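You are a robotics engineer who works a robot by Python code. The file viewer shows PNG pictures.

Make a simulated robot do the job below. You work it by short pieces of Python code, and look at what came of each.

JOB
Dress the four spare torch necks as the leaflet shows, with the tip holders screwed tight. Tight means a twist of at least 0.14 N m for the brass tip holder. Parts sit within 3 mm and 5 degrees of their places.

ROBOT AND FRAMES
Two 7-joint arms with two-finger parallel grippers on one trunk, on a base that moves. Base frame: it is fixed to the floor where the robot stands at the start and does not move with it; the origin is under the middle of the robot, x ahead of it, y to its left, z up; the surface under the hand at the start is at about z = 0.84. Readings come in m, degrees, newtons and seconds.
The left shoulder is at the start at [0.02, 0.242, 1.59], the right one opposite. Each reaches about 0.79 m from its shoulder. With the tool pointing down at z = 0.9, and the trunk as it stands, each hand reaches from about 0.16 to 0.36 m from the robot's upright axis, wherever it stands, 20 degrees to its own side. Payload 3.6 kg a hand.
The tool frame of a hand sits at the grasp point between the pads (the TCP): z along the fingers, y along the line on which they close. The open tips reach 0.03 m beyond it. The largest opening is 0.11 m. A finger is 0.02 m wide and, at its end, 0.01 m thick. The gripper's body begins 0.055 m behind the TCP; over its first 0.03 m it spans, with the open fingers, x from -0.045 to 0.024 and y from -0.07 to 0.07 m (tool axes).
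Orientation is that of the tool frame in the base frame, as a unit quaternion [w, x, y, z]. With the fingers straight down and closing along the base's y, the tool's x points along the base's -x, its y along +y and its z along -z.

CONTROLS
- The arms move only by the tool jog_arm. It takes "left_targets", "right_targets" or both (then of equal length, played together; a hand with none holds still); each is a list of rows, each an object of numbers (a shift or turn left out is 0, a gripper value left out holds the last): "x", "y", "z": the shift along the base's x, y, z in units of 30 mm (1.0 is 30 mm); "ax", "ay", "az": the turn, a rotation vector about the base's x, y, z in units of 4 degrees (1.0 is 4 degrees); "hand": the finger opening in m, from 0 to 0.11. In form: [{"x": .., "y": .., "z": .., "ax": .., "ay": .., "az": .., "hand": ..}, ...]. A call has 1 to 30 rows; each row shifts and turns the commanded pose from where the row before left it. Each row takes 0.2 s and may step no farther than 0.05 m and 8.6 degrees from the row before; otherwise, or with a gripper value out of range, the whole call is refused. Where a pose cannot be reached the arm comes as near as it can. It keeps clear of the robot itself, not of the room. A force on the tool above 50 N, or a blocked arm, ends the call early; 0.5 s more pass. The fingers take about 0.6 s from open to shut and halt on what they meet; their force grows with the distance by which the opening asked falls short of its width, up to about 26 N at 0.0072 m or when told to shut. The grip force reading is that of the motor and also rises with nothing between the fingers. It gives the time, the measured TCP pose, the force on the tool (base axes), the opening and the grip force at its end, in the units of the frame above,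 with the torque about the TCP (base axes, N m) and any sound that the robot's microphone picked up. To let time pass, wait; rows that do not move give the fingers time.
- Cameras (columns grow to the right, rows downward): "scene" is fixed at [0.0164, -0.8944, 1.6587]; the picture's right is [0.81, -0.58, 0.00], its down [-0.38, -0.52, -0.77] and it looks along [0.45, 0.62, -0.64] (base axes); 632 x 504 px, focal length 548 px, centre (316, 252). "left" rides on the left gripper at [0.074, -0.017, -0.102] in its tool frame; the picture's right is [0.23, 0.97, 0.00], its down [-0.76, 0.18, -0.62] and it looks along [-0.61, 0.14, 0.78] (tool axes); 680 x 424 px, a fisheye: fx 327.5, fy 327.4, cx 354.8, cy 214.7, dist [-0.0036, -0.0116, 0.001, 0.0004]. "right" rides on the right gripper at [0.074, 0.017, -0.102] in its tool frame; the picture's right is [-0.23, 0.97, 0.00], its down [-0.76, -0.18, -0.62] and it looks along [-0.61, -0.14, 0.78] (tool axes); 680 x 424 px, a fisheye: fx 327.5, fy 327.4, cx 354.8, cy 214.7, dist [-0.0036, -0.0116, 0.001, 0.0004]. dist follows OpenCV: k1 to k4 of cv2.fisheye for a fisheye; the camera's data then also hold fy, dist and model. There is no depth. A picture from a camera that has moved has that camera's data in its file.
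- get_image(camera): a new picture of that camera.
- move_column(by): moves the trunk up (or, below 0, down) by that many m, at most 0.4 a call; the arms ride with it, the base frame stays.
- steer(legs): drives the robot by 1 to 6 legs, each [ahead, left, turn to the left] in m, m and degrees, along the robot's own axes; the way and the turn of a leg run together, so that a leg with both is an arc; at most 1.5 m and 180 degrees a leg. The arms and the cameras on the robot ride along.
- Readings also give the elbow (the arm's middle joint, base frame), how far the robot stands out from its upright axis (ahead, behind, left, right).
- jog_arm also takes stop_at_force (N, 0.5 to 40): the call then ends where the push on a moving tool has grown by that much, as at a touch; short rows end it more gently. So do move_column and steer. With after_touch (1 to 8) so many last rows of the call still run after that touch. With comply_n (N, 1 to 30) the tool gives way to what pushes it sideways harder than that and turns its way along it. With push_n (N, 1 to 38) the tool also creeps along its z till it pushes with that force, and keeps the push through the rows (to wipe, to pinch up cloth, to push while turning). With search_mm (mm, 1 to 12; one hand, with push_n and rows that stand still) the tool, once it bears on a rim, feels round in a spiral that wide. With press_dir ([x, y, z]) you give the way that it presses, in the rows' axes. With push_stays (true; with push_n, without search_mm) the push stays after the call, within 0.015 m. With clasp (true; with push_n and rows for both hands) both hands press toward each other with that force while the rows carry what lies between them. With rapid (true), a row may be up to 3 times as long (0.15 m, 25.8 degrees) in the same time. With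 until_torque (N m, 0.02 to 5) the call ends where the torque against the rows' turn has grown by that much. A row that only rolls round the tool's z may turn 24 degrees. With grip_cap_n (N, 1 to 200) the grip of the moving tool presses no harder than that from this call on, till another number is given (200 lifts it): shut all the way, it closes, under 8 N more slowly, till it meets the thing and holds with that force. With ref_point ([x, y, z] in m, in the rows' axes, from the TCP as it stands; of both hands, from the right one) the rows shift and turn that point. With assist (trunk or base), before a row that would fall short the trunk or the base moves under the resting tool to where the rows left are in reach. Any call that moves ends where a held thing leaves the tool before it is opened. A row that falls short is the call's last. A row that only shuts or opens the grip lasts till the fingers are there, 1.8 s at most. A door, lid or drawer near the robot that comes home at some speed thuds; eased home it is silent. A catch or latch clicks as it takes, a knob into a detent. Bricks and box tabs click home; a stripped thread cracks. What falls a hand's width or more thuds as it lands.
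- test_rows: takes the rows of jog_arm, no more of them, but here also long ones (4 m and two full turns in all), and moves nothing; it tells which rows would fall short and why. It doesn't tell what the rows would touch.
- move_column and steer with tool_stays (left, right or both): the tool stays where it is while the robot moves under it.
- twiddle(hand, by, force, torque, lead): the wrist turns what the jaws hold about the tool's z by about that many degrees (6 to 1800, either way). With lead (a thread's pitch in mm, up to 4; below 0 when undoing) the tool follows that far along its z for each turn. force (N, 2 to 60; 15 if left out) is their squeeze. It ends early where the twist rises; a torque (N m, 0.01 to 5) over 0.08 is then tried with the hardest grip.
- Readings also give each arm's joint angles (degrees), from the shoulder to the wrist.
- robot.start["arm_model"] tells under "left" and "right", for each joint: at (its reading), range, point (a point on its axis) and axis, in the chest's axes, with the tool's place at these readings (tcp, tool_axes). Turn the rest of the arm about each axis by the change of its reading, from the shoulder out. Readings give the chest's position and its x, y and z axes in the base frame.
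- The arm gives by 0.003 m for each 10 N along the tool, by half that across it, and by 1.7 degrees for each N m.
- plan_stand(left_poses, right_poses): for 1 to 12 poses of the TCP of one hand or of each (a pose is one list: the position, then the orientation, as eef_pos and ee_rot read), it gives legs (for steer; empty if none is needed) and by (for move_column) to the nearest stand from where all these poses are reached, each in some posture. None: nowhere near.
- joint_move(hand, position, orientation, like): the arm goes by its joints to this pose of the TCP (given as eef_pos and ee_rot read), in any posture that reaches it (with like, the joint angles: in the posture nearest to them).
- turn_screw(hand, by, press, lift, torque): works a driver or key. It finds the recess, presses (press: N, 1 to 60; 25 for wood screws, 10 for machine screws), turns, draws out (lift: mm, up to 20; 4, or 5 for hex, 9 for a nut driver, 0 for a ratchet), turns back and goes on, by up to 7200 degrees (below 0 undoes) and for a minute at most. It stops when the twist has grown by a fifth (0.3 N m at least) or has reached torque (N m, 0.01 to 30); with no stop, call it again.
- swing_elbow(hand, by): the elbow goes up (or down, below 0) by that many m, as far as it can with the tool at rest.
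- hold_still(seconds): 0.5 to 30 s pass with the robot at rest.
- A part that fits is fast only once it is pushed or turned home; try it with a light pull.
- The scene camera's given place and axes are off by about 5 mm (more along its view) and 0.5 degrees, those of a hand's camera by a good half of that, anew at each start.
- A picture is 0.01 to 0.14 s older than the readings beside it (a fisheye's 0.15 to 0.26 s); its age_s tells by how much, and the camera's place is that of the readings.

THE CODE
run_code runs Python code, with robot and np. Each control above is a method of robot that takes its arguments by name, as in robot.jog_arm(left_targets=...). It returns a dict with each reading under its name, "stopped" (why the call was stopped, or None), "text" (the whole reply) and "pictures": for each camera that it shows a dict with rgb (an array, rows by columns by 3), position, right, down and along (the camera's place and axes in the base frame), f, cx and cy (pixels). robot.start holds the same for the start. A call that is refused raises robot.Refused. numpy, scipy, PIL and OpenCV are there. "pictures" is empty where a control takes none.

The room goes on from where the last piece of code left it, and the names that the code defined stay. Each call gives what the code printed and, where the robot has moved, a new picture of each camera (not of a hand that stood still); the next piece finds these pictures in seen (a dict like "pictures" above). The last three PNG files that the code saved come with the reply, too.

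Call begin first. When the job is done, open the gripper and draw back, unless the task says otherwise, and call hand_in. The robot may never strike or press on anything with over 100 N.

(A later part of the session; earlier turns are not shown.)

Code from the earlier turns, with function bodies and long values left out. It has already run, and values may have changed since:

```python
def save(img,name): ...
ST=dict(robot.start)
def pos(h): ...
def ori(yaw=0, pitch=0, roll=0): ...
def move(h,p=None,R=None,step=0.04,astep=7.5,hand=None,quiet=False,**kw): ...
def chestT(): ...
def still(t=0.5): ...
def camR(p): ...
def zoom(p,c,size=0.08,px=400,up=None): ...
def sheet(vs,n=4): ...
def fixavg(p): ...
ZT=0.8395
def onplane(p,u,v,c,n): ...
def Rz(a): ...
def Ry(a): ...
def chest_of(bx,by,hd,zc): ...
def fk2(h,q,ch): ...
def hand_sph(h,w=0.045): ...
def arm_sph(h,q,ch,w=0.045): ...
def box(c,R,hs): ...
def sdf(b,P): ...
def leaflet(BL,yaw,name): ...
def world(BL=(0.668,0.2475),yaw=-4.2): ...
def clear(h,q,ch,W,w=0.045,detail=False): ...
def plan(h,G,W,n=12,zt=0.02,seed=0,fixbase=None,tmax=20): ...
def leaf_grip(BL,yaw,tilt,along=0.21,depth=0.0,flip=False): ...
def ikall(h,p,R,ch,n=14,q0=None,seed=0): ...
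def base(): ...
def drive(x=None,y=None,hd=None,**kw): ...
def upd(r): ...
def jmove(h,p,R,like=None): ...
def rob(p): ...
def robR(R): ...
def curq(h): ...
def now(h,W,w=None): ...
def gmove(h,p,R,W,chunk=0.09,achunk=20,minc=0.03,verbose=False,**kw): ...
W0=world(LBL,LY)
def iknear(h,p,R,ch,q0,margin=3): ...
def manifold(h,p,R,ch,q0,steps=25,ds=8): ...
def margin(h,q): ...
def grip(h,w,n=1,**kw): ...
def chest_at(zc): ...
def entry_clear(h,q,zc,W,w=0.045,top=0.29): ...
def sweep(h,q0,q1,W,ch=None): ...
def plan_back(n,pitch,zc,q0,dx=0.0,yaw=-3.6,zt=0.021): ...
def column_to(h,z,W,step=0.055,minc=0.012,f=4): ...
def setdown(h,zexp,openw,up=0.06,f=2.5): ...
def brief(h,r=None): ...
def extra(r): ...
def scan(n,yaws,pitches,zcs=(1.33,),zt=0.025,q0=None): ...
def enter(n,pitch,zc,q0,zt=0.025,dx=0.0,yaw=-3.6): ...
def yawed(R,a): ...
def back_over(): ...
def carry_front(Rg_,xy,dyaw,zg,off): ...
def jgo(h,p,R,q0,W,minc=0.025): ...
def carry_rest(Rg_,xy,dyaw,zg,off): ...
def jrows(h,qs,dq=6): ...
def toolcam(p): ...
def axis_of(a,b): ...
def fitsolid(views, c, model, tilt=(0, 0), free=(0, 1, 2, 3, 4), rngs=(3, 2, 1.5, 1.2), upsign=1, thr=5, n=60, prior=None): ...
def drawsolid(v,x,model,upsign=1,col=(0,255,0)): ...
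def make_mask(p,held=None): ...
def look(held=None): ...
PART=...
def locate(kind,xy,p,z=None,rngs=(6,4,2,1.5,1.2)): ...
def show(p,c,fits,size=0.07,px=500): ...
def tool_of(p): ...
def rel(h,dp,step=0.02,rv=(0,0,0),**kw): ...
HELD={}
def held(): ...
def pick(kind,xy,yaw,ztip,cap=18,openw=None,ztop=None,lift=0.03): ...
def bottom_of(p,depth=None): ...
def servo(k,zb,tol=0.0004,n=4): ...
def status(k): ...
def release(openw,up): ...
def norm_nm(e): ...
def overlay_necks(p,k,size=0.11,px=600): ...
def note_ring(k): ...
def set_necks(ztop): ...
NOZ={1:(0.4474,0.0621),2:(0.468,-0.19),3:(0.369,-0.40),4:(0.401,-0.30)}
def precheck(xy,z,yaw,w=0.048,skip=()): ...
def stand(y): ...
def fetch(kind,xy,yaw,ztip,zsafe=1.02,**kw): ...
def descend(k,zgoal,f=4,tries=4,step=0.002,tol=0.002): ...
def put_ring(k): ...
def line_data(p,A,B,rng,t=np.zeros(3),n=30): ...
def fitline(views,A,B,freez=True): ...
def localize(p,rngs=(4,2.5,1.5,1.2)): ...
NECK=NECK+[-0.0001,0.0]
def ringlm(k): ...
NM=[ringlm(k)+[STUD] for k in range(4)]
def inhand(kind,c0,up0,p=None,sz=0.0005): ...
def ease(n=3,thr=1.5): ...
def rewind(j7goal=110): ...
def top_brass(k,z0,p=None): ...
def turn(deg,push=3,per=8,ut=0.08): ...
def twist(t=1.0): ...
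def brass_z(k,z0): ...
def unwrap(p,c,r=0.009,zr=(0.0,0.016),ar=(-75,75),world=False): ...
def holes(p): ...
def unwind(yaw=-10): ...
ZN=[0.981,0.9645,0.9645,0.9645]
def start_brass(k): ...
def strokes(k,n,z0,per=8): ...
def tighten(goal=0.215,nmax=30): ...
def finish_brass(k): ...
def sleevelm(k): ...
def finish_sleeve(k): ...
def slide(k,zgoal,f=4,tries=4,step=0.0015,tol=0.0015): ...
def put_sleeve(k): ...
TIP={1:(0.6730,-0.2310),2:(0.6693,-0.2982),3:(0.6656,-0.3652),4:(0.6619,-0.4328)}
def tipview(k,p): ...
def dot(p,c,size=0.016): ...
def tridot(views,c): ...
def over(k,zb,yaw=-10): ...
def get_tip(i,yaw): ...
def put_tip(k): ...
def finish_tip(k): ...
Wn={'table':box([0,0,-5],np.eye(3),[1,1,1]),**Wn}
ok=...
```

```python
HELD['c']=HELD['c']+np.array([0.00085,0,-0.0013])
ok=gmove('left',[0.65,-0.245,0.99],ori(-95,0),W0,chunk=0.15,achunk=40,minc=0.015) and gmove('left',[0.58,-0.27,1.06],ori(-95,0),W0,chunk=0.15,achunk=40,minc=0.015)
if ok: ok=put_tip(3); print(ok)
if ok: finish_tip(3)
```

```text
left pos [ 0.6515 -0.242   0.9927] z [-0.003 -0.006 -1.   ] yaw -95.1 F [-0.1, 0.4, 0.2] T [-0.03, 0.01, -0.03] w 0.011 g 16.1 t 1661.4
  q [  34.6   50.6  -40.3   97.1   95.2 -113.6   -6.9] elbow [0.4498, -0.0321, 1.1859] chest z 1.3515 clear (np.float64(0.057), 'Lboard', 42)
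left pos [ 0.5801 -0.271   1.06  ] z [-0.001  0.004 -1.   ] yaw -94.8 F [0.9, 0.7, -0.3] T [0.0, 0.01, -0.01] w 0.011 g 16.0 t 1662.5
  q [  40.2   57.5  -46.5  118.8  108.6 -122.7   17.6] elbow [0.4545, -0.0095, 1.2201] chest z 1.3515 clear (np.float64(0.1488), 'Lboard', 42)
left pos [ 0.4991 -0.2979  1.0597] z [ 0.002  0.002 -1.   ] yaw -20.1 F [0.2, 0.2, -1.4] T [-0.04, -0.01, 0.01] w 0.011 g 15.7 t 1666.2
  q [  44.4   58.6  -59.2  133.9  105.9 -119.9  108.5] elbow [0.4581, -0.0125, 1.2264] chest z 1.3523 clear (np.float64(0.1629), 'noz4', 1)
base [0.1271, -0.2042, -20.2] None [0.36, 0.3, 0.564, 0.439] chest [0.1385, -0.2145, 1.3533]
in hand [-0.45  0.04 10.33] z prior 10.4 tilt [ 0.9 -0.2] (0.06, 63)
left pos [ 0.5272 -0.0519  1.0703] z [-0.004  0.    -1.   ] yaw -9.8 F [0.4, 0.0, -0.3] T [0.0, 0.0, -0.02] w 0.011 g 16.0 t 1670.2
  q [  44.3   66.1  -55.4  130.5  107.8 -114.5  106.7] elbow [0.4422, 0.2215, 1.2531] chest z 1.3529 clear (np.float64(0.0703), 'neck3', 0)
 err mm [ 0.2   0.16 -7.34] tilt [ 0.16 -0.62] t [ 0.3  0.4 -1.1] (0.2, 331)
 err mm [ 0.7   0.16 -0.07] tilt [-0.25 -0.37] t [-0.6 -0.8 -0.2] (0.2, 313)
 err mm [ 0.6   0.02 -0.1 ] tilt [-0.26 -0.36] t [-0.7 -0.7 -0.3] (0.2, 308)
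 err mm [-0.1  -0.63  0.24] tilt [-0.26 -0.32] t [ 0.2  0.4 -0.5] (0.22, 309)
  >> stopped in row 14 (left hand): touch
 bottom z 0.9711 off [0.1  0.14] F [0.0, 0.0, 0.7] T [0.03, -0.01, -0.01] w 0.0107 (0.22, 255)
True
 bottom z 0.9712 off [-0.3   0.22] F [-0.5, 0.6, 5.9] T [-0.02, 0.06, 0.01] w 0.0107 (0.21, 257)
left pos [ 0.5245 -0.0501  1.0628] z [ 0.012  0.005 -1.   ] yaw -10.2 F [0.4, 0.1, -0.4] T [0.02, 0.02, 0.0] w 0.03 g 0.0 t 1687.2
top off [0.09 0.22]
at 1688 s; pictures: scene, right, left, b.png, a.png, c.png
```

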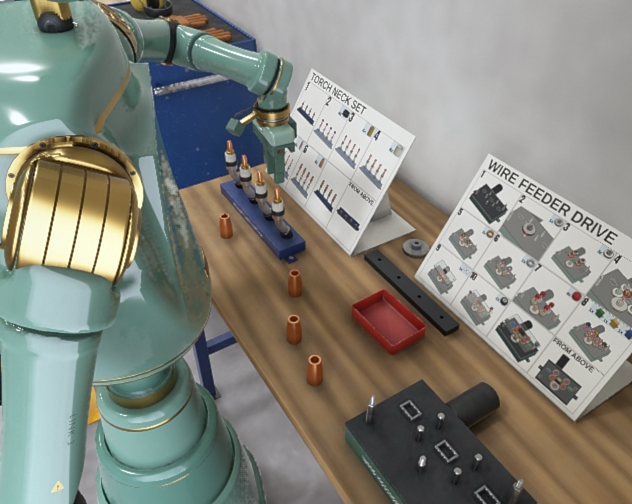

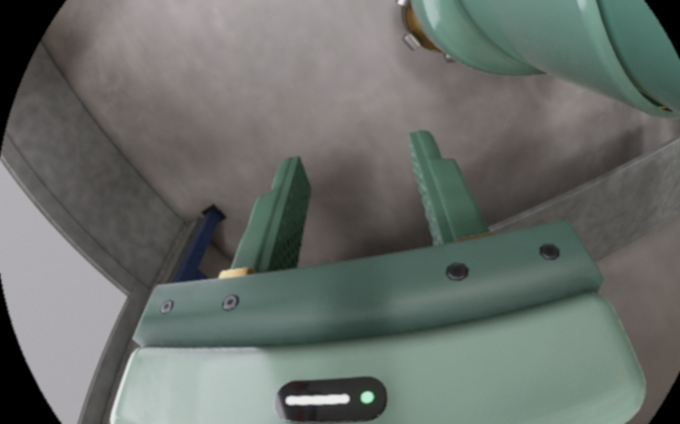

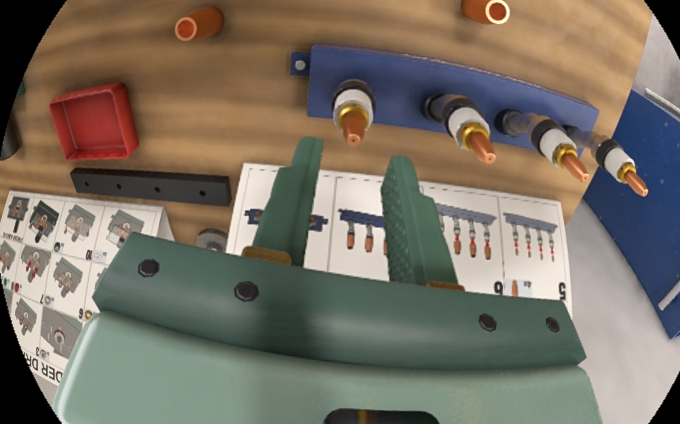

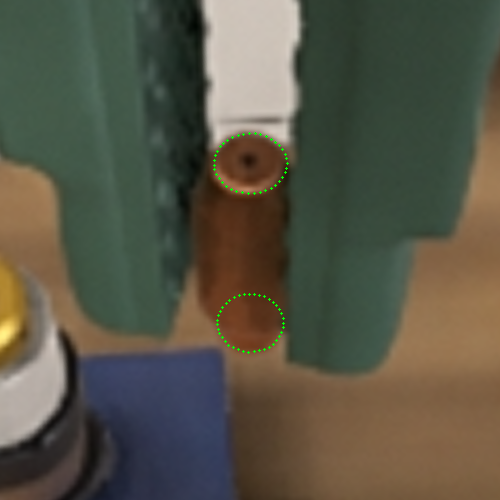

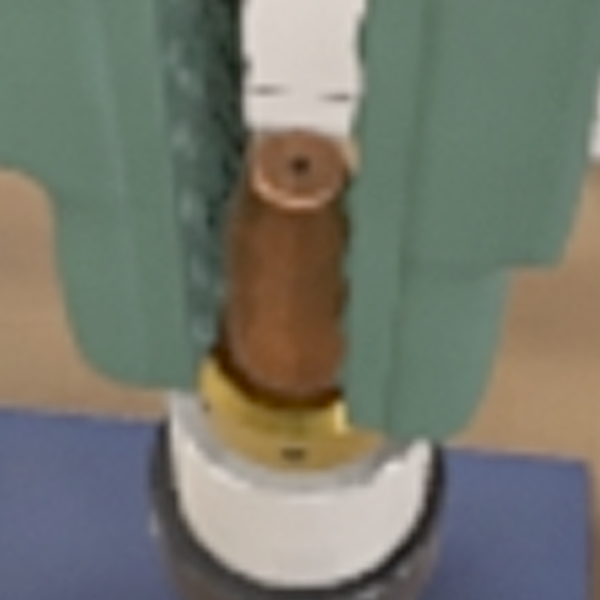

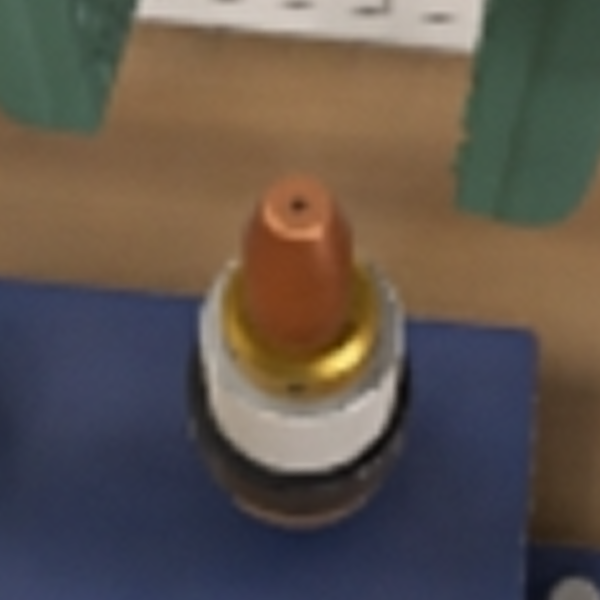

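```python
pa=localize(look())
gmove('left',[0.475,0.07,1.06],ori(-10,0),W0,chunk=0.15,achunk=40,minc=0.015)
move('left',[0.465,0.07,1.03],ori(-10,0),hand=0.11,quiet=True); pb=localize(look())
for k in range(4):
    X,res,vs=tridot([pa,pb],[*NECK[k],1.005]); print(k,X.round(4),((X[:2]-NECK[k])*1000).round(2),res)
save(sheet([zoom(pb,[*NECK[k],0.975],0.08,400) for k in range(4)],4),'a.png')
grip('left',0.048)
for i in NOZ:
    for yaw in (-30,-10,10): precheck(NOZ[i],ZT+0.042,yaw,0.048,('noz%d'%i,))
```

```text
left pos [0.4746 0.0692 1.0613] z [ 0.008 -0.005 -1.   ] yaw -9.9 F [0.3, -0.2, 0.1] T [-0.01, 0.02, 0.01] w 0.03 g 0.0 t 1689.6
  q [ 28.9  99.4 -57.4 140.1  91.9 -75.4  79.8] elbow [0.3531, 0.2979, 1.3842] chest z 1.353 clear (np.float64(0.054), 'neck1', 7)
0 [0.5401 0.1868 1.0068] [-0.27 -2.62] [np.float64(1.9), np.float64(1.9)]
1 [0.5359 0.1097 1.0043] [0.53 0.07] [np.float64(0.17), np.float64(0.17)]
2 [0.5303 0.0298 1.0039] [-0.19 -0.04] [np.float64(0.57), np.float64(0.57)]
3 [ 0.5251 -0.0495  1.0072] [-0.54  0.42] [np.float64(0.68), np.float64(0.68)]
precheck -30 [ 16.  76. -70. 120.  60. -64.  64.] err 0.0 (np.float64(0.0008), 'neck1', 38)
precheck -10 [ 15.  76. -68. 120.  60. -64.  84.] err 0.0 (np.float64(0.0174), 'neck1', 38)
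precheck 10 [ 13.  76. -67. 120.  60. -64. 104.] err 0.0 (np.float64(0.0123), 'neck2', 14)
precheck -30 [ 37.  34. -77. 105.  72. -99.  90.] err 0.0 (np.float64(0.0569), 'neck3', 54)
precheck -10 [  36.   34.  -75.  105.   72. -100.  110.] err 0.0 (np.float64(0.0565), 'neck3', 54)
precheck 10 [  34.   33.  -74.  105.   72. -101.  129.] err 0.0 (np.float64(0.0524), 'neck3', 38)
precheck -30 [  40.   -6.  -83.   75.   70. -105.  103.] err 0.0 (np.float64(0.0467), 'noz4', 42)
precheck -10 [  38.   -6.  -81.   75.   69. -106.  122.] err 0.0 (np.float64(0.0474), 'noz4', 40)
precheck 10 [  36.   -6.  -79.   75.   67. -108.  141.] err 0.0 (np.float64(0.0438), 'noz4', 38)
precheck -30 [  38.   14.  -82.   96.   71. -107.  104.] err 0.0 (np.float64(0.0452), 'noz3', 14)
precheck -10 [  36.   13.  -80.   96.   71. -109.  123.] err 0.0 (np.float64(0.0476), 'noz3', 18)
precheck 10 [  34.   13.  -78.   96.   70. -110.  142.] err 0.0 (np.float64(0.0472), 'noz3', 18)
at 1693 s; pictures: scene, left, a.png
```

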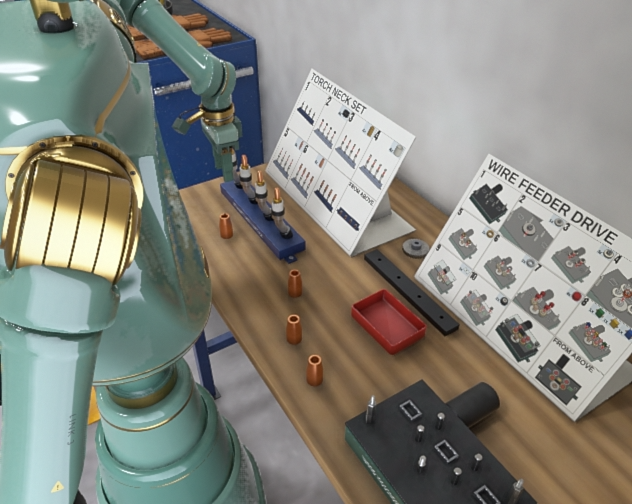

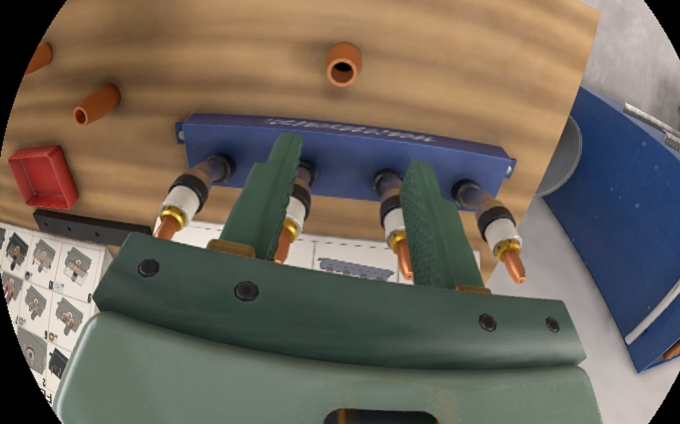

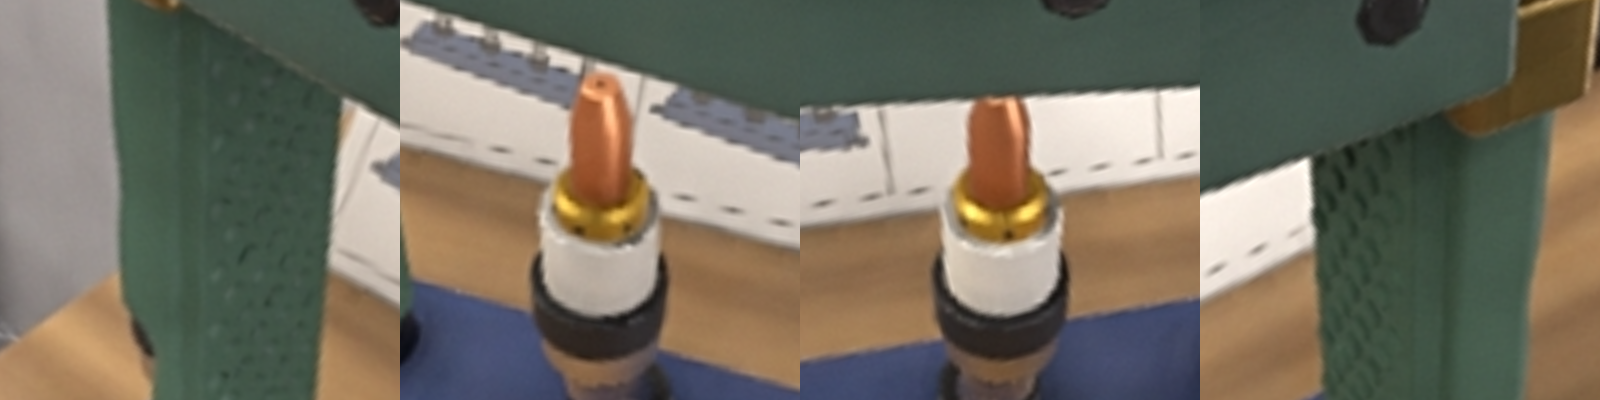

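```python
ok=precheck(NOZ[1],ZT+0.044,-3,0.048,('noz1',))
if ok:
    del W0['noz1']
    ok=gmove('left',[*NOZ[1],0.975],ori(-3,0),W0,chunk=0.15,achunk=40,minc=0.012)
if ok: ok=pick('noz',NOZ[1],-3,ZT+0.014,cap=18,openw=0.048); print(ok)
```

```text
precheck -3 [ 15.  76. -68. 120.  60. -64.  91.] err 0.0 (np.float64(0.0237), 'neck2', 20)
left pos [0.4475 0.0593 0.9739] z [-0.006  0.002 -1.   ] yaw -3.3 F [-0.1, 0.1, 0.3] T [0.03, -0.01, 0.01] w 0.0484 g 0.1 t 1694.0
  q [ 20.9  88.4 -65.5 134.9  71.8 -71.   93.3] elbow [0.3695, 0.2892, 1.3241] chest z 1.3529 clear (np.float64(0.0363), 'neck2', 20)
found [0.4484 0.0621] (0.28, 146) off [ 1.2756 -1.0288]
at grasp off [-0.1523 -0.9269] (0.36, 145) tcp z 0.8837
left pos [0.4481 0.0629 0.8832] z [-0.002  0.002 -1.   ] yaw -3.2 F [-0.8, -0.5, 0.3] T [-0.02, 0.01, 0.01] w 0.03 g 16.1 t 1702.1
in hand [  0.74   0.22 -13.55] z prior -11.8 tilt [-0.1 -0. ] (0.18, 155)
left pos [0.4485 0.0631 0.9124] z [-0.002  0.002 -1.   ] yaw -3.2 F [0.0, -0.1, -1.3] T [0.0, -0.01, 0.01] w 0.03 g 15.3 t 1703.8
True
at 1704 s; pictures: scene, left, a.png
```

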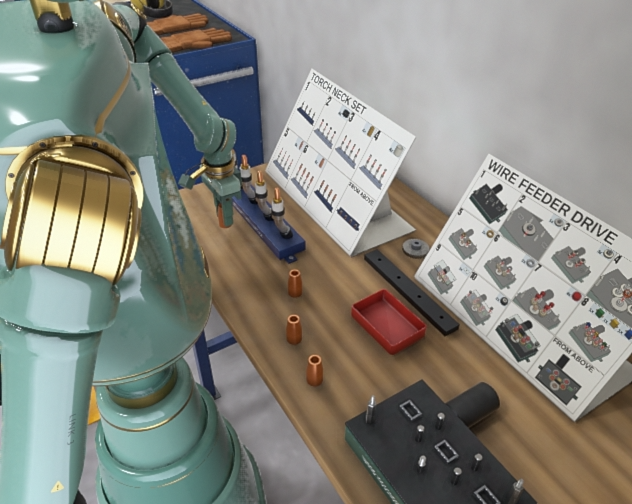

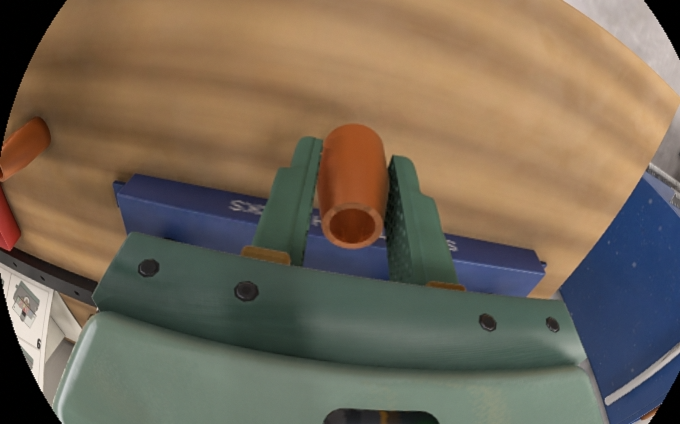

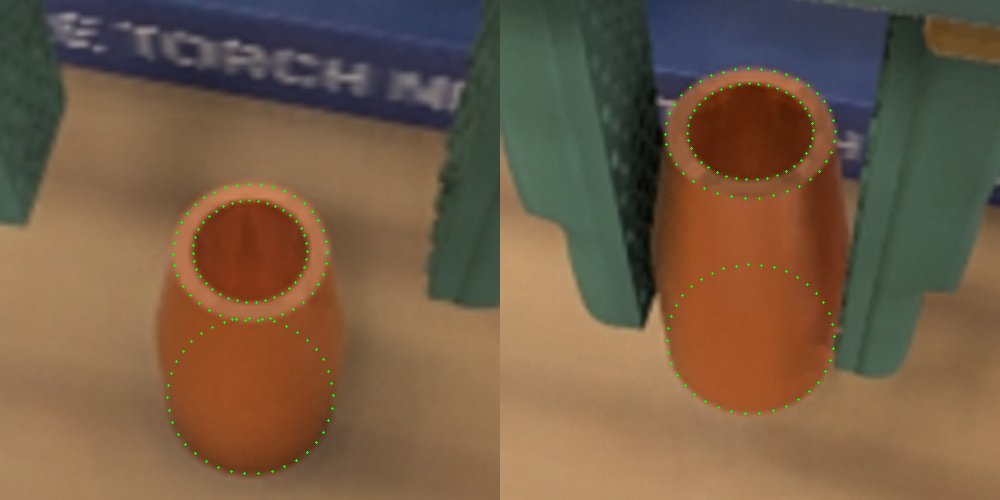

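```python
def refit_noz(zc):
    c=HELD['c'].copy(); dz=zc-c[2]; c[0]-=dz*0.074/(0.1025+c[2]); c[2]=zc
    v=inhand('noz',c,HELD['up'],sz=0.0001); print('bottom in tool',((HELD['c']-HELD['up']*0.056)*1000).round(2)); return v
save(refit_noz(-0.012),'b.png')
move('left',[*pos('left')[:2],0.99],None,quiet=True)
ok=gmove('left',[0.47,0.11,1.075],ori(-10,0),W0,chunk=0.15,achunk=40,minc=0.015)
k=0
if ok and over(k,1.005+0.012):
    p,e=servo(k,1.005+0.004,tol=0.0006,n=3)
    save(zoom(p,[*NECK[k],1.0],0.12,700),'a.png')
```

```text
in hand [  0.67   0.24 -13.46] z prior -12.0 tilt [-0.1 -0.1] (0.15, 155)
bottom in tool [ 0.62  0.18 42.54]
left pos [0.4702 0.1123 1.0759] z [-0.002  0.    -1.   ] yaw -9.8 F [-0.7, 0.9, -0.5] T [0.0, 0.04, -0.04] w 0.03 g 15.7 t 1706.3
  q [ 28.6 110.  -60.  139.   95.1 -65.3  67. ] elbow [0.3246, 0.2969, 1.4325] chest z 1.3524 clear (np.float64(0.0681), 'neck1', 7)
left pos [0.5408 0.1858 1.0698] z [ 0.008 -0.001 -1.   ] yaw -10.3 F [-0.6, 0.2, -1.3] T [0.04, 0.0, 0.01] w 0.03 g 15.6 t 1707.6
  q [ 29.  108.4 -59.4 117.9 108.  -63.8  42.1] elbow [0.3298, 0.296, 1.4275] chest z 1.3524 clear (np.float64(0.0454), 'neck0', 7)
 err mm [ 0.66 -2.13 -9.92] tilt [ 0.22 -0.22] t [-0.5 -0.4 -0.6] (0.23, 333)
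 err mm [-0.01 -0.77 -0.03] tilt [ 0.21 -0.12] t [-0.6  0.1  0.3] (0.17, 281)
 err mm [ 0.31 -0.02  0.69] tilt [ 0.21 -0.22] t [-0.2 -0.2  0.8] (0.19, 287)
at 1711 s; pictures: scene, left, b.png, a.png
```

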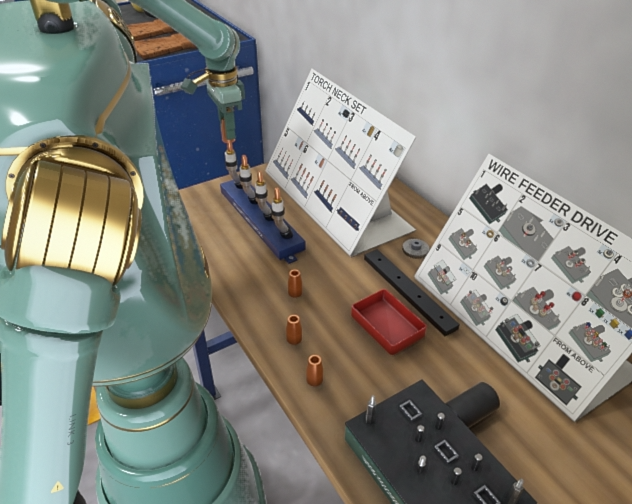

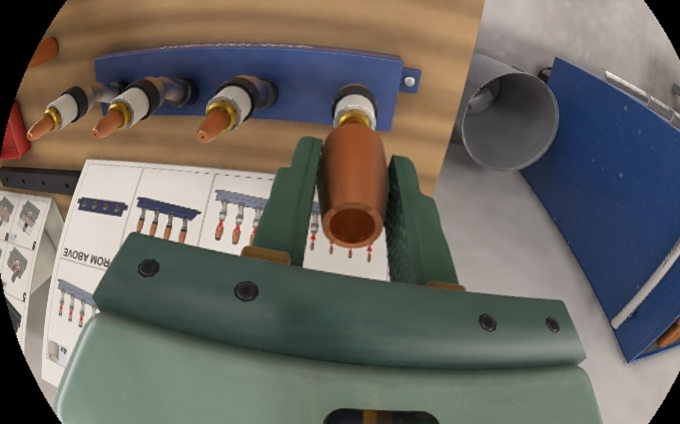

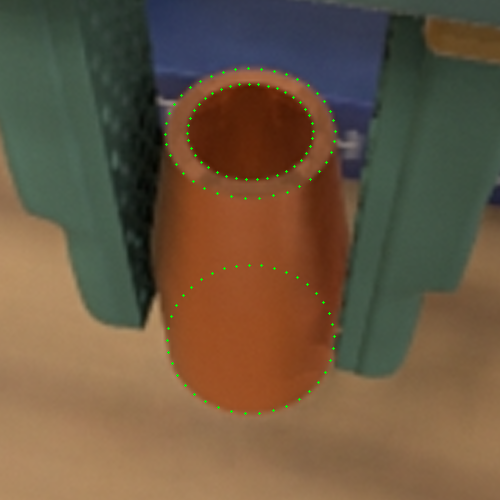

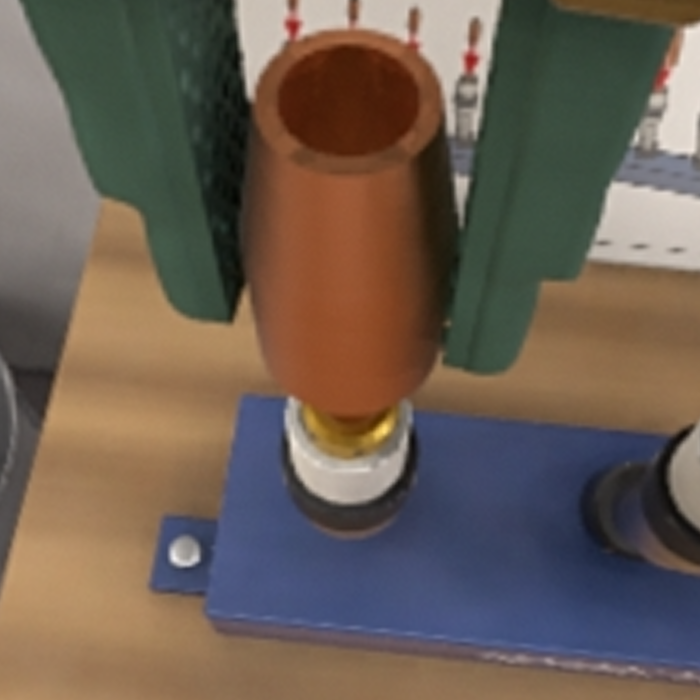

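```python
r=rel('left',[0,0,0.978-1.0085],step=0.003,stop_at_force=3); p,b_=status(k)
p,e=servo(k,0.977,tol=0.0004,n=3); v1=zoom(p,[*NECK[k],0.975],0.08,600)
r=rel('left',[0,0,-0.012],step=0.001,stop_at_force=3); p,b_=status(k)
save(sheet([v1,zoom(p,[*NECK[k],0.975],0.08,600)],2),'a.png')
```

```text
bottom z 0.9783 off [-0.08 -0.49] F [0.3, 0.2, -1.5] T [0.01, 0.01, 0.03] w 0.03 (0.19, 253)
 err mm [-0.05  0.4  -1.42] tilt [ 0.19 -0.22] t [ 0.  -0.1  0.7] (0.19, 256)
 err mm [ 0.26 -0.32 -0.14] tilt [ 0.16 -0.14] t [-0.3 -0.9  0.7] (0.16, 245)
 err mm [ 0.32 -0.23 -0.15] tilt [ 0.17 -0.13] t [-0.4 -1.   0.7] (0.17, 246)
 bottom z 0.9644 off [-0.04  0.15] F [0.7, -0.3, -1.6] T [0.03, -0.02, -0.03] w 0.03 (0.21, 242)
at 1720 s; pictures: scene, left, a.png
```

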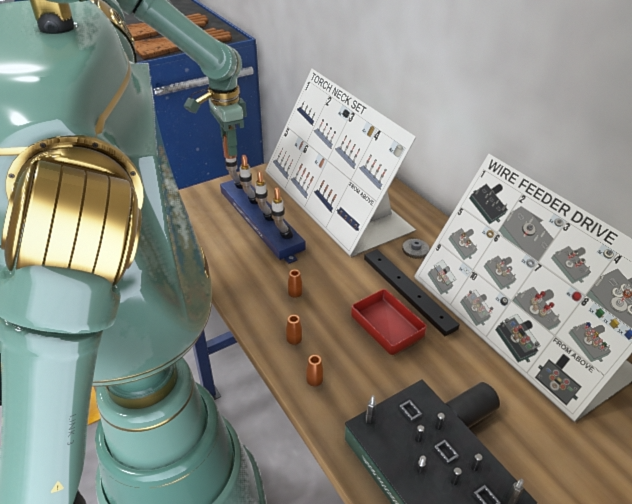

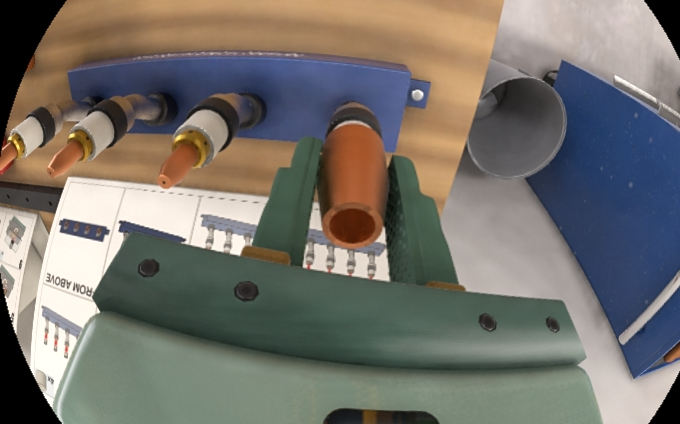

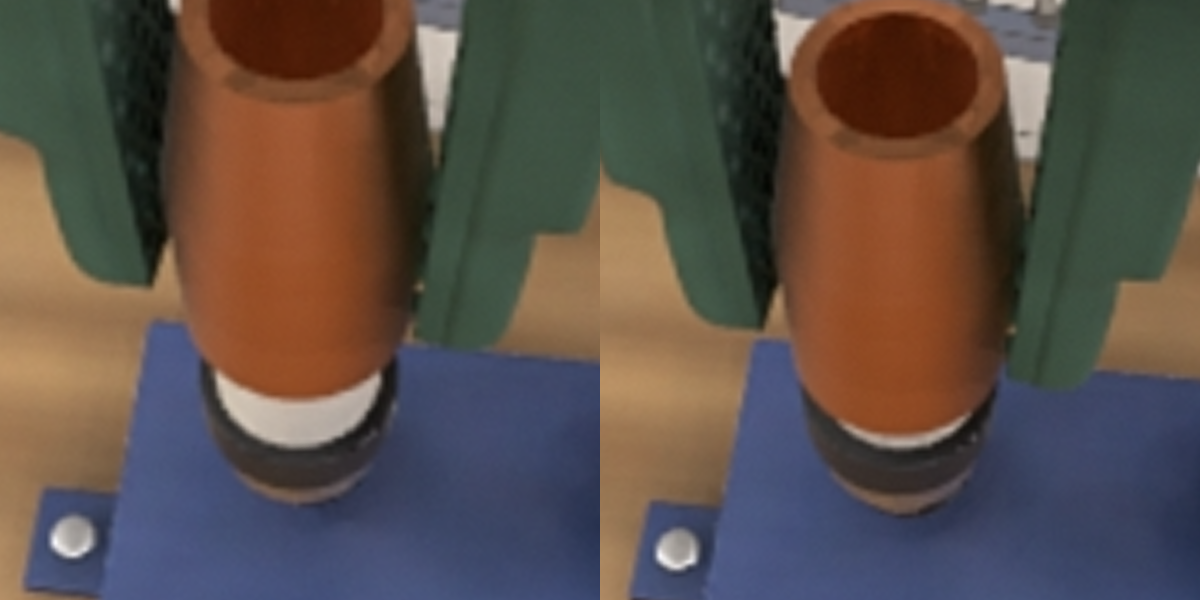

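```python
r=rel('left',[0,0,-0.016],step=0.001,stop_at_force=4); p,b_=status(k); v1=zoom(p,[*NECK[k],0.975],0.08,600)
ease(thr=1.0)
r=upd(robot.jog_arm(left_targets=[{}]*8,push_n=9)); p,b_=status(k)
save(sheet([v1,zoom(p,[*NECK[k],0.975],0.08,600)],2),'a.png')
```

```text
>> stopped in row 7 (left hand): touch
 bottom z 0.9608 off [-0.29 -0.09] F [0.0, 0.3, 0.7] T [0.01, 0.0, 0.01] w 0.03 (0.24, 239)
 bottom z 0.9583 off [-0.14 -0.05] F [0.4, -0.1, 8.0] T [-0.02, -0.03, -0.02] w 0.03 (0.22, 236)
at 1726 s; pictures: scene, left, a.png
```

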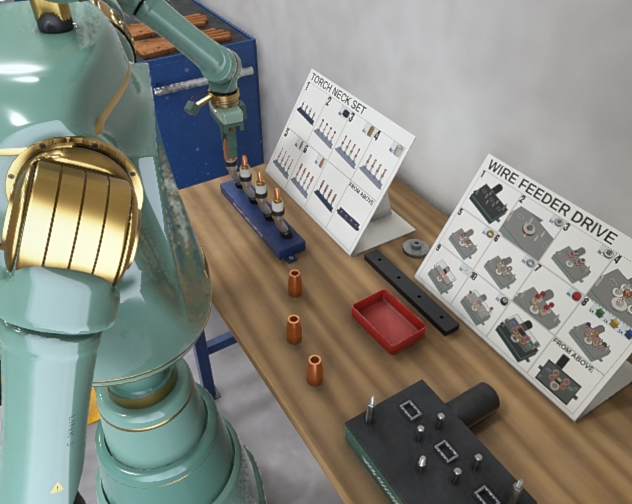

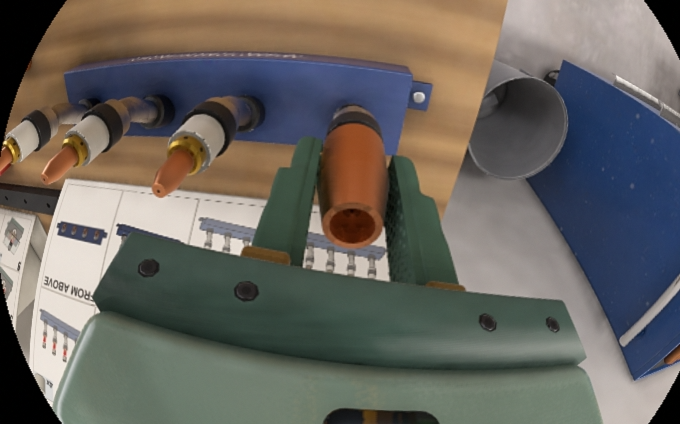

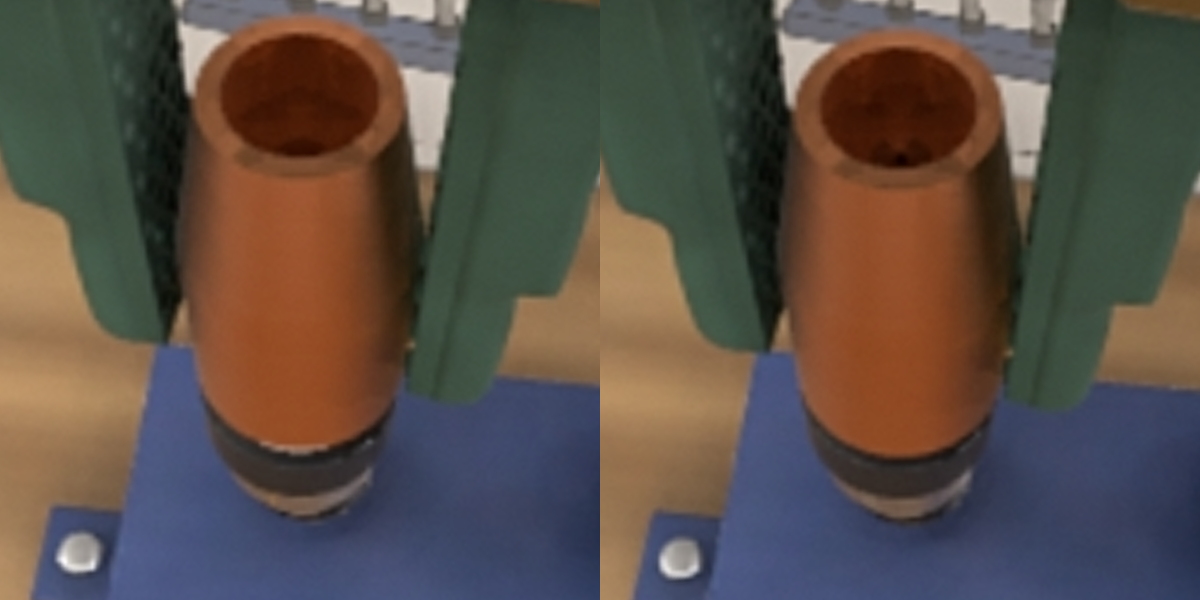

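```python
grip('left',0.0,grip_cap_n=200); p,b_=status(k)
for F in (13,18):
    r=upd(robot.jog_arm(left_targets=[{}]*10,push_n=F)); p,b_=status(k)
    if b_[2]<0.954: break
save(zoom(p,[*NECK[k],0.975],0.08,600),'a.png')
```

```text
bottom z 0.9582 off [-0.14 -0.03] F [0.4, -0.7, 8.1] T [0.03, -0.01, 0.02] w 0.0297 (0.24, 245)
 bottom z 0.9570 off [-0.19 -0.1 ] F [0.6, -0.9, 12.4] T [-0.03, -0.03, -0.03] w 0.0297 (0.2, 241)
  >> heard: snap
 bottom z 0.9522 off [-0.02 -0.16] F [0.3, -0.2, 16.7] T [-0.03, 0.01, -0.06] w 0.0297 (0.21, 240)
at 1732 s; pictures: scene, left, a.png
```

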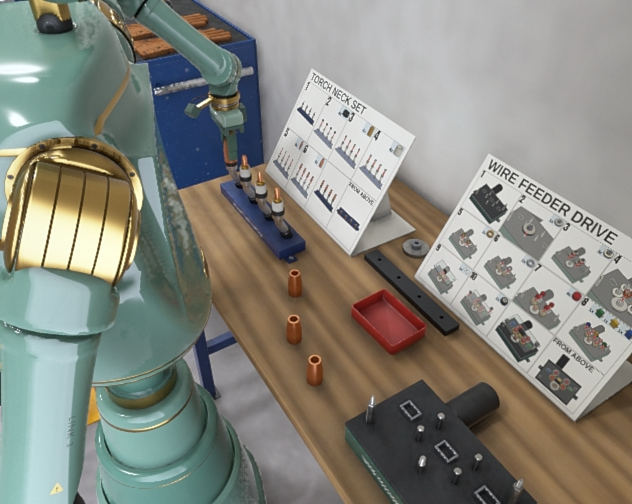

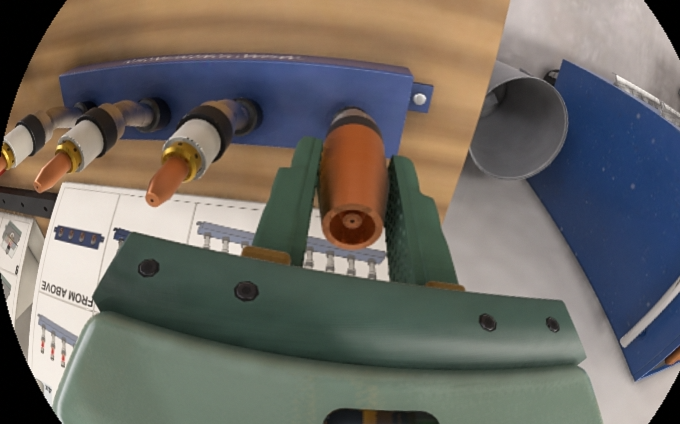

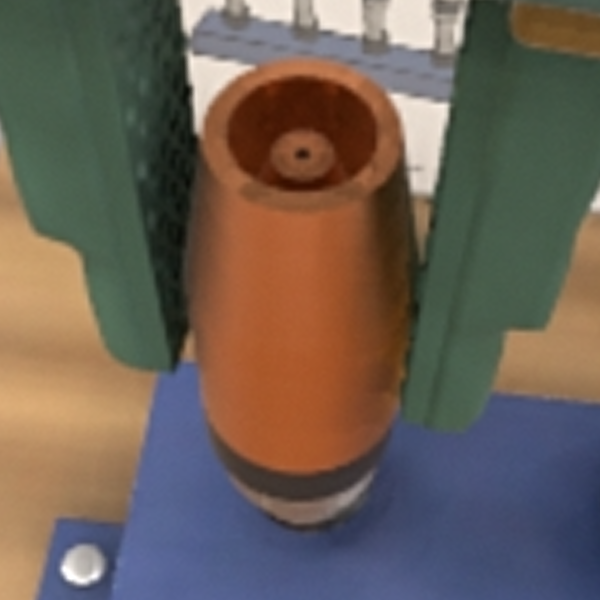

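```python
def nozlm(k):
    return sleevelm(k)[1:2]+[(1.008,0.008,[(0,354)],0.0,0.0)]
def finish_noz(k):
    # unload, then a light pull in small steps
    Fz=ST['left_contact_force'][2]; rel('left',[0,0,max(0,Fz)*0.0003]); out=[]
    for i in range(6):
        still(0.5); Fz=ST['left_contact_force'][2]; out.append(Fz)
        if Fz<-3.5: break
        rel('left',[0,0,0.0007])
    p,b_=status(k); print('pull',out)
    upd(robot.jog_arm(left_targets=[{}]*6,push_n=8)); p,b_=status(k); rel('left',[0,0,0.002])
    release(0.048,0.07); ZN[k]=1.009; set_necks(ZN); NM[k]=sleevelm(k)[1:2]
    p=localize(look()); f=fitsolid([p],[*NECK[k],1.008],PART['noz']['model'],free=(2,),rngs=(3,2,1.5,1.2)); print('nozzle top',f[0][2].round(4),f[1:],p['fit'])
    g=fitsolid([p],[*NECK[k],1.008],PART['noz']['model'][:2],free=(0,1),rngs=(2,1.5,1.2)); d=g[0][:2]-NECK[k]; print('top off',(d*1000).round(2))
    NM[k]=NM[k]+[(1.008,0.008,[(0,354)],*d)]; save(zoom(p,[*NECK[k],0.98],0.08,600),'c.png')
finish_noz(0)
```

```text
bottom z 0.9523 off [-0.2 -0.1] F [2.8, -2.7, -3.5] T [-0.06, -0.1, -0.02] w 0.0297 (0.25, 239)
pull [2.8, 2.9, 0.3, -1.9, -2.5, -4.0]
 bottom z 0.9522 off [-0.17 -0.16] F [1.4, -1.4, 7.8] T [0.02, -0.06, 0.01] w 0.0297 (0.22, 239)
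left pos [0.5407 0.1904 1.0619] z [-0.    -0.002 -1.   ] yaw -9.9 F [0.3, -0.3, 0.3] T [0.0, 0.0, 0.02] w 0.0481 g 0.1 t 1746.0
nozzle top 1.0085 (0.28, 146) (0.22, 322)
top off [ 0.29 -0.22]
at 1746 s; pictures: scene, left, c.png
```

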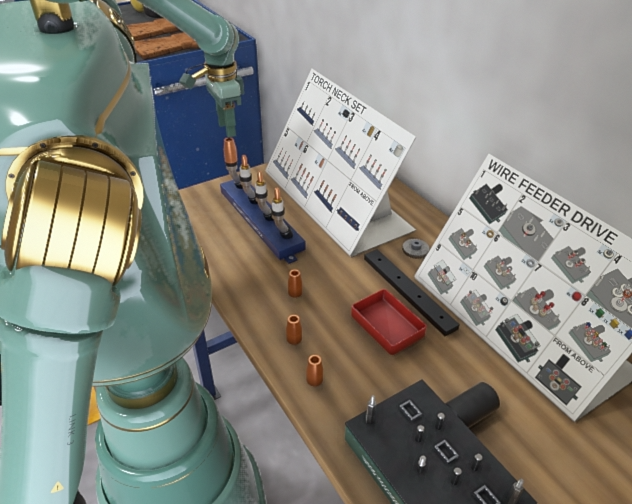

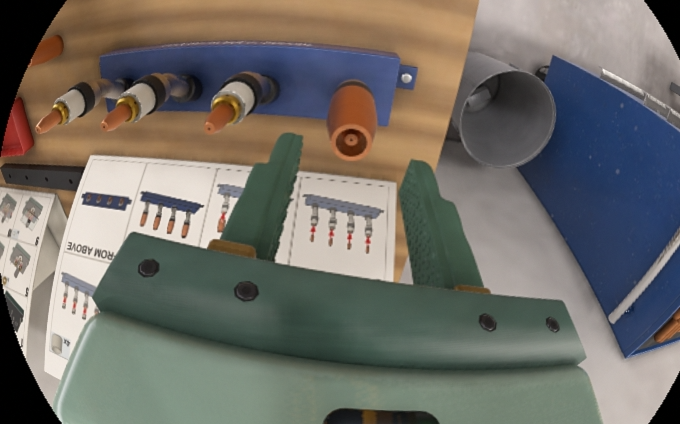

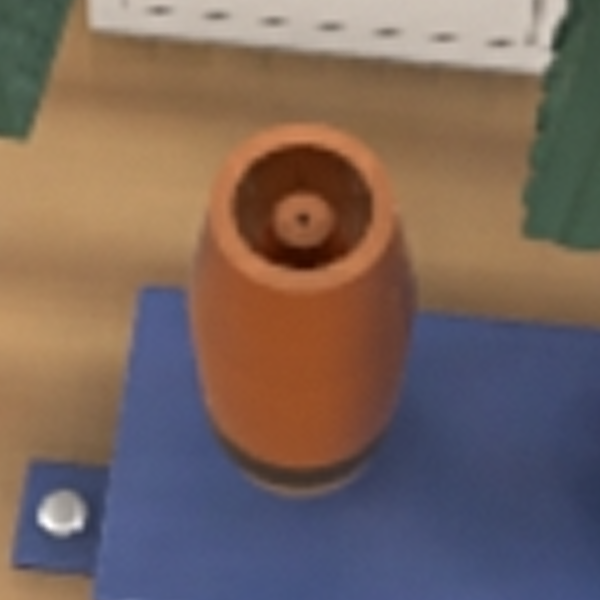

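```python
def get_noz(i,yaw):
    if not precheck(NOZ[i],ZT+0.044,yaw,0.048,('noz%d'%i,)): return False
    del W0['noz%d'%i]
    if not gmove('left',[*NOZ[i],1.06],ori(yaw,0),W0,chunk=0.15,achunk=40,minc=0.015): return False
    move('left',[*NOZ[i],0.98],ori(yaw,0),quiet=True,stop_at_force=4)
    return pick('noz',NOZ[i],yaw,ZT+0.014,cap=18,openw=0.048)
def put_noz(k):
    if not over(k,1.005+0.012): return False
    p,e=servo(k,1.005+0.004,tol=0.001,n=2)
    r=rel('left',[*(e[:2]*0.7),0.978-1.009+e[2]],step=0.003,stop_at_force=3)
    if r['stopped']: return False
    p,e=servo(k,0.977,tol=0.0004,n=3)
    if np.linalg.norm(e[:2])>0.0004: rel('left',[*(e[:2]*0.5),0])
    for i in range(3):
        r=rel('left',[0,0,-0.02 if i==0 else -0.012],step=0.001,stop_at_force=4); p,b_=status(k)
        if b_[2]<0.963: break
        ease(thr=1.0)
    if b_[2]>0.963: return False
    ease(thr=1.0); grip('left',0.0,grip_cap_n=200); ease(thr=1.2)
    for F in (12,18,22):
        r=upd(robot.jog_arm(left_targets=[{}]*10,push_n=F)); p,b_=status(k)
        if b_[2]<0.9545 and F>12: break
    save(zoom(p,[*NECK[k],0.975],0.08,600),'b.png')
    return b_[2]<0.9545
ok=get_noz(2,-15); print(ok)
if ok: ok=put_noz(1); print(ok)
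```

```text
precheck -15 [  36.   34.  -76.  106.   72. -100.  105.] err 0.0 (np.float64(0.058), 'neck3', 54)
left pos [ 0.4668 -0.1927  1.0603] z [-0.002  0.    -1.   ] yaw -15.1 F [-0.1, 0.4, 0.1] T [-0.01, 0.0, -0.01] w 0.0481 g 0.0 t 1751.0
  q [  53.3   37.5  -69.4  127.6  110.3 -130.8  134.2] elbow [0.5002, 0.0883, 1.1954] chest z 1.3546 clear (np.float64(0.1164), 'neck3', 7)
found [ 0.4714 -0.1937] (0.2, 146) off [ 4.7956 -4.5449]
at grasp off [-0.5922  0.114 ] (0.31, 145) tcp z 0.883
left pos [ 0.4731 -0.1948  0.8827] z [ 0.006 -0.001 -1.   ] yaw -14.9 F [0.5, -0.6, 0.1] T [-0.01, -0.02, 0.0] w 0.0293 g 15.1 t 1763.4
in hand [  1.1    0.25 -13.76] z prior -12.5 tilt [ 0.4 -0. ] (0.17, 153)
left pos [ 0.4742 -0.195   0.9128] z [ 0.006 -0.001 -1.   ] yaw -14.9 F [-0.3, -0.4, -1.2] T [-0.04, -0.02, -0.03] w 0.0293 g 15.6 t 1765.2
True
left pos [0.5362 0.1131 1.0719] z [ 0.004 -0.004 -1.   ] yaw -10.1 F [-0.3, -0.6, -0.7] T [0.01, 0.01, 0.0] w 0.0293 g 15.6 t 1770.7
  q [ 24.  101.3 -48.1 126.  103.6 -73.7  62. ] elbow [0.3547, 0.2963, 1.3947] chest z 1.3517 clear (np.float64(0.046), 'neck1', 1)
 err mm [ 2.48 -0.08 -8.06] tilt [-0.17 -0.67] t [ 0.1 -1.5  0.3] (0.18, 295)
 err mm [-0.1   0.13  0.04] tilt [-0.21  0.06] t [ 0.4 -0.5 -0.7] (0.2, 299)
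 err mm [ 0.27  1.49 -1.18] tilt [-0.21  0.02] t [-1.4 -1.1  0.5] (0.27, 280)
 err mm [ 0.33 -0.71  0.2 ] tilt [-0.19  0.01] t [-0.4 -0.8  0.3] (0.28, 278)
 err mm [ 0.07 -0.64 -0.21] tilt [-0.19  0.04] t [-0.6 -0.5  0.1] (0.27, 279)
  >> stopped in row 20 (left hand): touch
 bottom z 0.9601 off [-0.08  0.07] F [-0.7, 0.3, -1.2] T [-0.04, 0.0, 0.01] w 0.0293 (0.24, 283)
 bottom z 0.9562 off [-0.01 -0.18] F [-1.9, 0.7, 8.6] T [0.02, 0.04, 0.02] w 0.0291 (0.25, 279)
  >> heard: snap
 bottom z 0.9522 off [ 0.18 -0.49] F [-2.3, 2.4, 19.1] T [0.04, 0.19, -0.01] w 0.0295 (0.21, 282)
True
at 1793 s; pictures: scene, left, a.png, b.png
```

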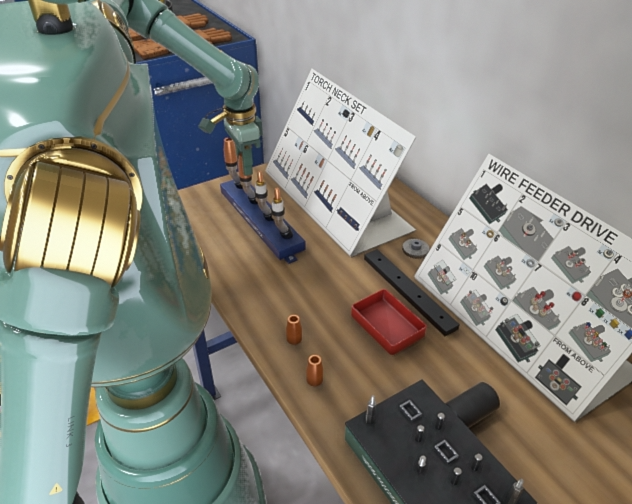

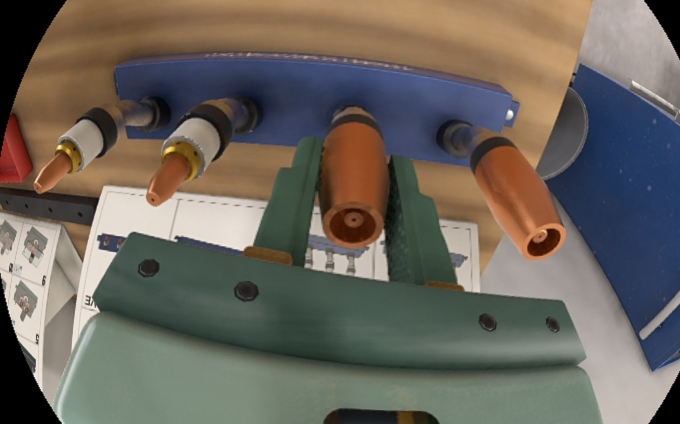

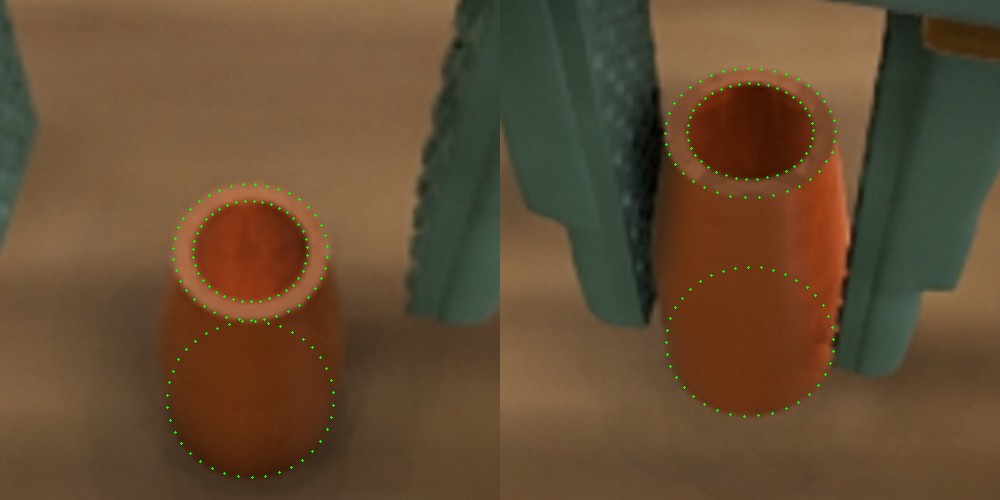

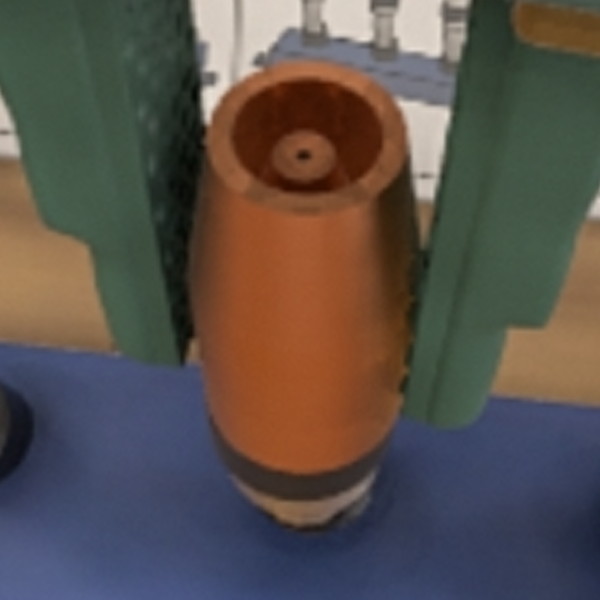

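```python
finish_noz(1)
ok=get_noz(4,-25); print(ok)
```

```text
bottom z 0.9522 off [ 0.12 -0.5 ] F [2.5, -2.3, -4.3] T [-0.08, -0.14, -0.02] w 0.0295 (0.23, 285)
pull [2.7, 1.3, 1.1, -1.5, -4.7]
 bottom z 0.9522 off [ 0.13 -0.5 ] F [1.3, -1.0, 5.9] T [-0.03, 0.0, -0.03] w 0.0295 (0.2, 280)
left pos [0.5366 0.1089 1.0629] z [ 0.008  0.001 -1.   ] yaw -10.1 F [-0.1, -0.4, -0.7] T [-0.02, 0.02, 0.02] w 0.0485 g 0.0 t 1804.6
nozzle top 1.0082 (0.48, 145) (0.19, 285)
top off [ 0.14 -0.46]
precheck -25 [  34.   13.  -76.   96.   70. -112.  107.] err 0.0 (np.float64(0.0486), 'noz3', 16)
left pos [ 0.4027 -0.299   1.061 ] z [ 0.002 -0.    -1.   ] yaw -24.6 F [-0.7, 0.6, 0.4] T [-0.03, -0.02, 0.0] w 0.0485 g 0.1 t 1809.6
  q [  57.4   14.4  -77.8  118.1  111.6 -136.3  142.5] elbow [0.4986, -0.0348, 1.1808] chest z 1.3538 clear (np.float64(0.1198), 'neck3', 66)
found [ 0.3994 -0.2994] (0.22, 146) off [0.6039 1.5519]
at grasp off [-2.7756  0.3327] (0.42, 145) tcp z 0.8854
left pos [ 0.4011 -0.2993  0.8854] z [ 0.     0.002 -1.   ] yaw -24.6 F [0.0, 0.0, -0.2] T [0.03, -0.02, -0.03] w 0.0302 g 15.6 t 1822.8
in hand [  0.69   0.22 -10.85] z prior -10.1 tilt [ 0.1 -0.1] (0.15, 152)
left pos [ 0.4005 -0.2992  0.9153] z [ 0.     0.002 -1.   ] yaw -24.6 F [-0.1, 1.1, -1.1] T [0.04, 0.02, 0.0] w 0.0302 g 16.4 t 1824.5
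True
at 1825 s; pictures: scene, left, c.png, a.png
```

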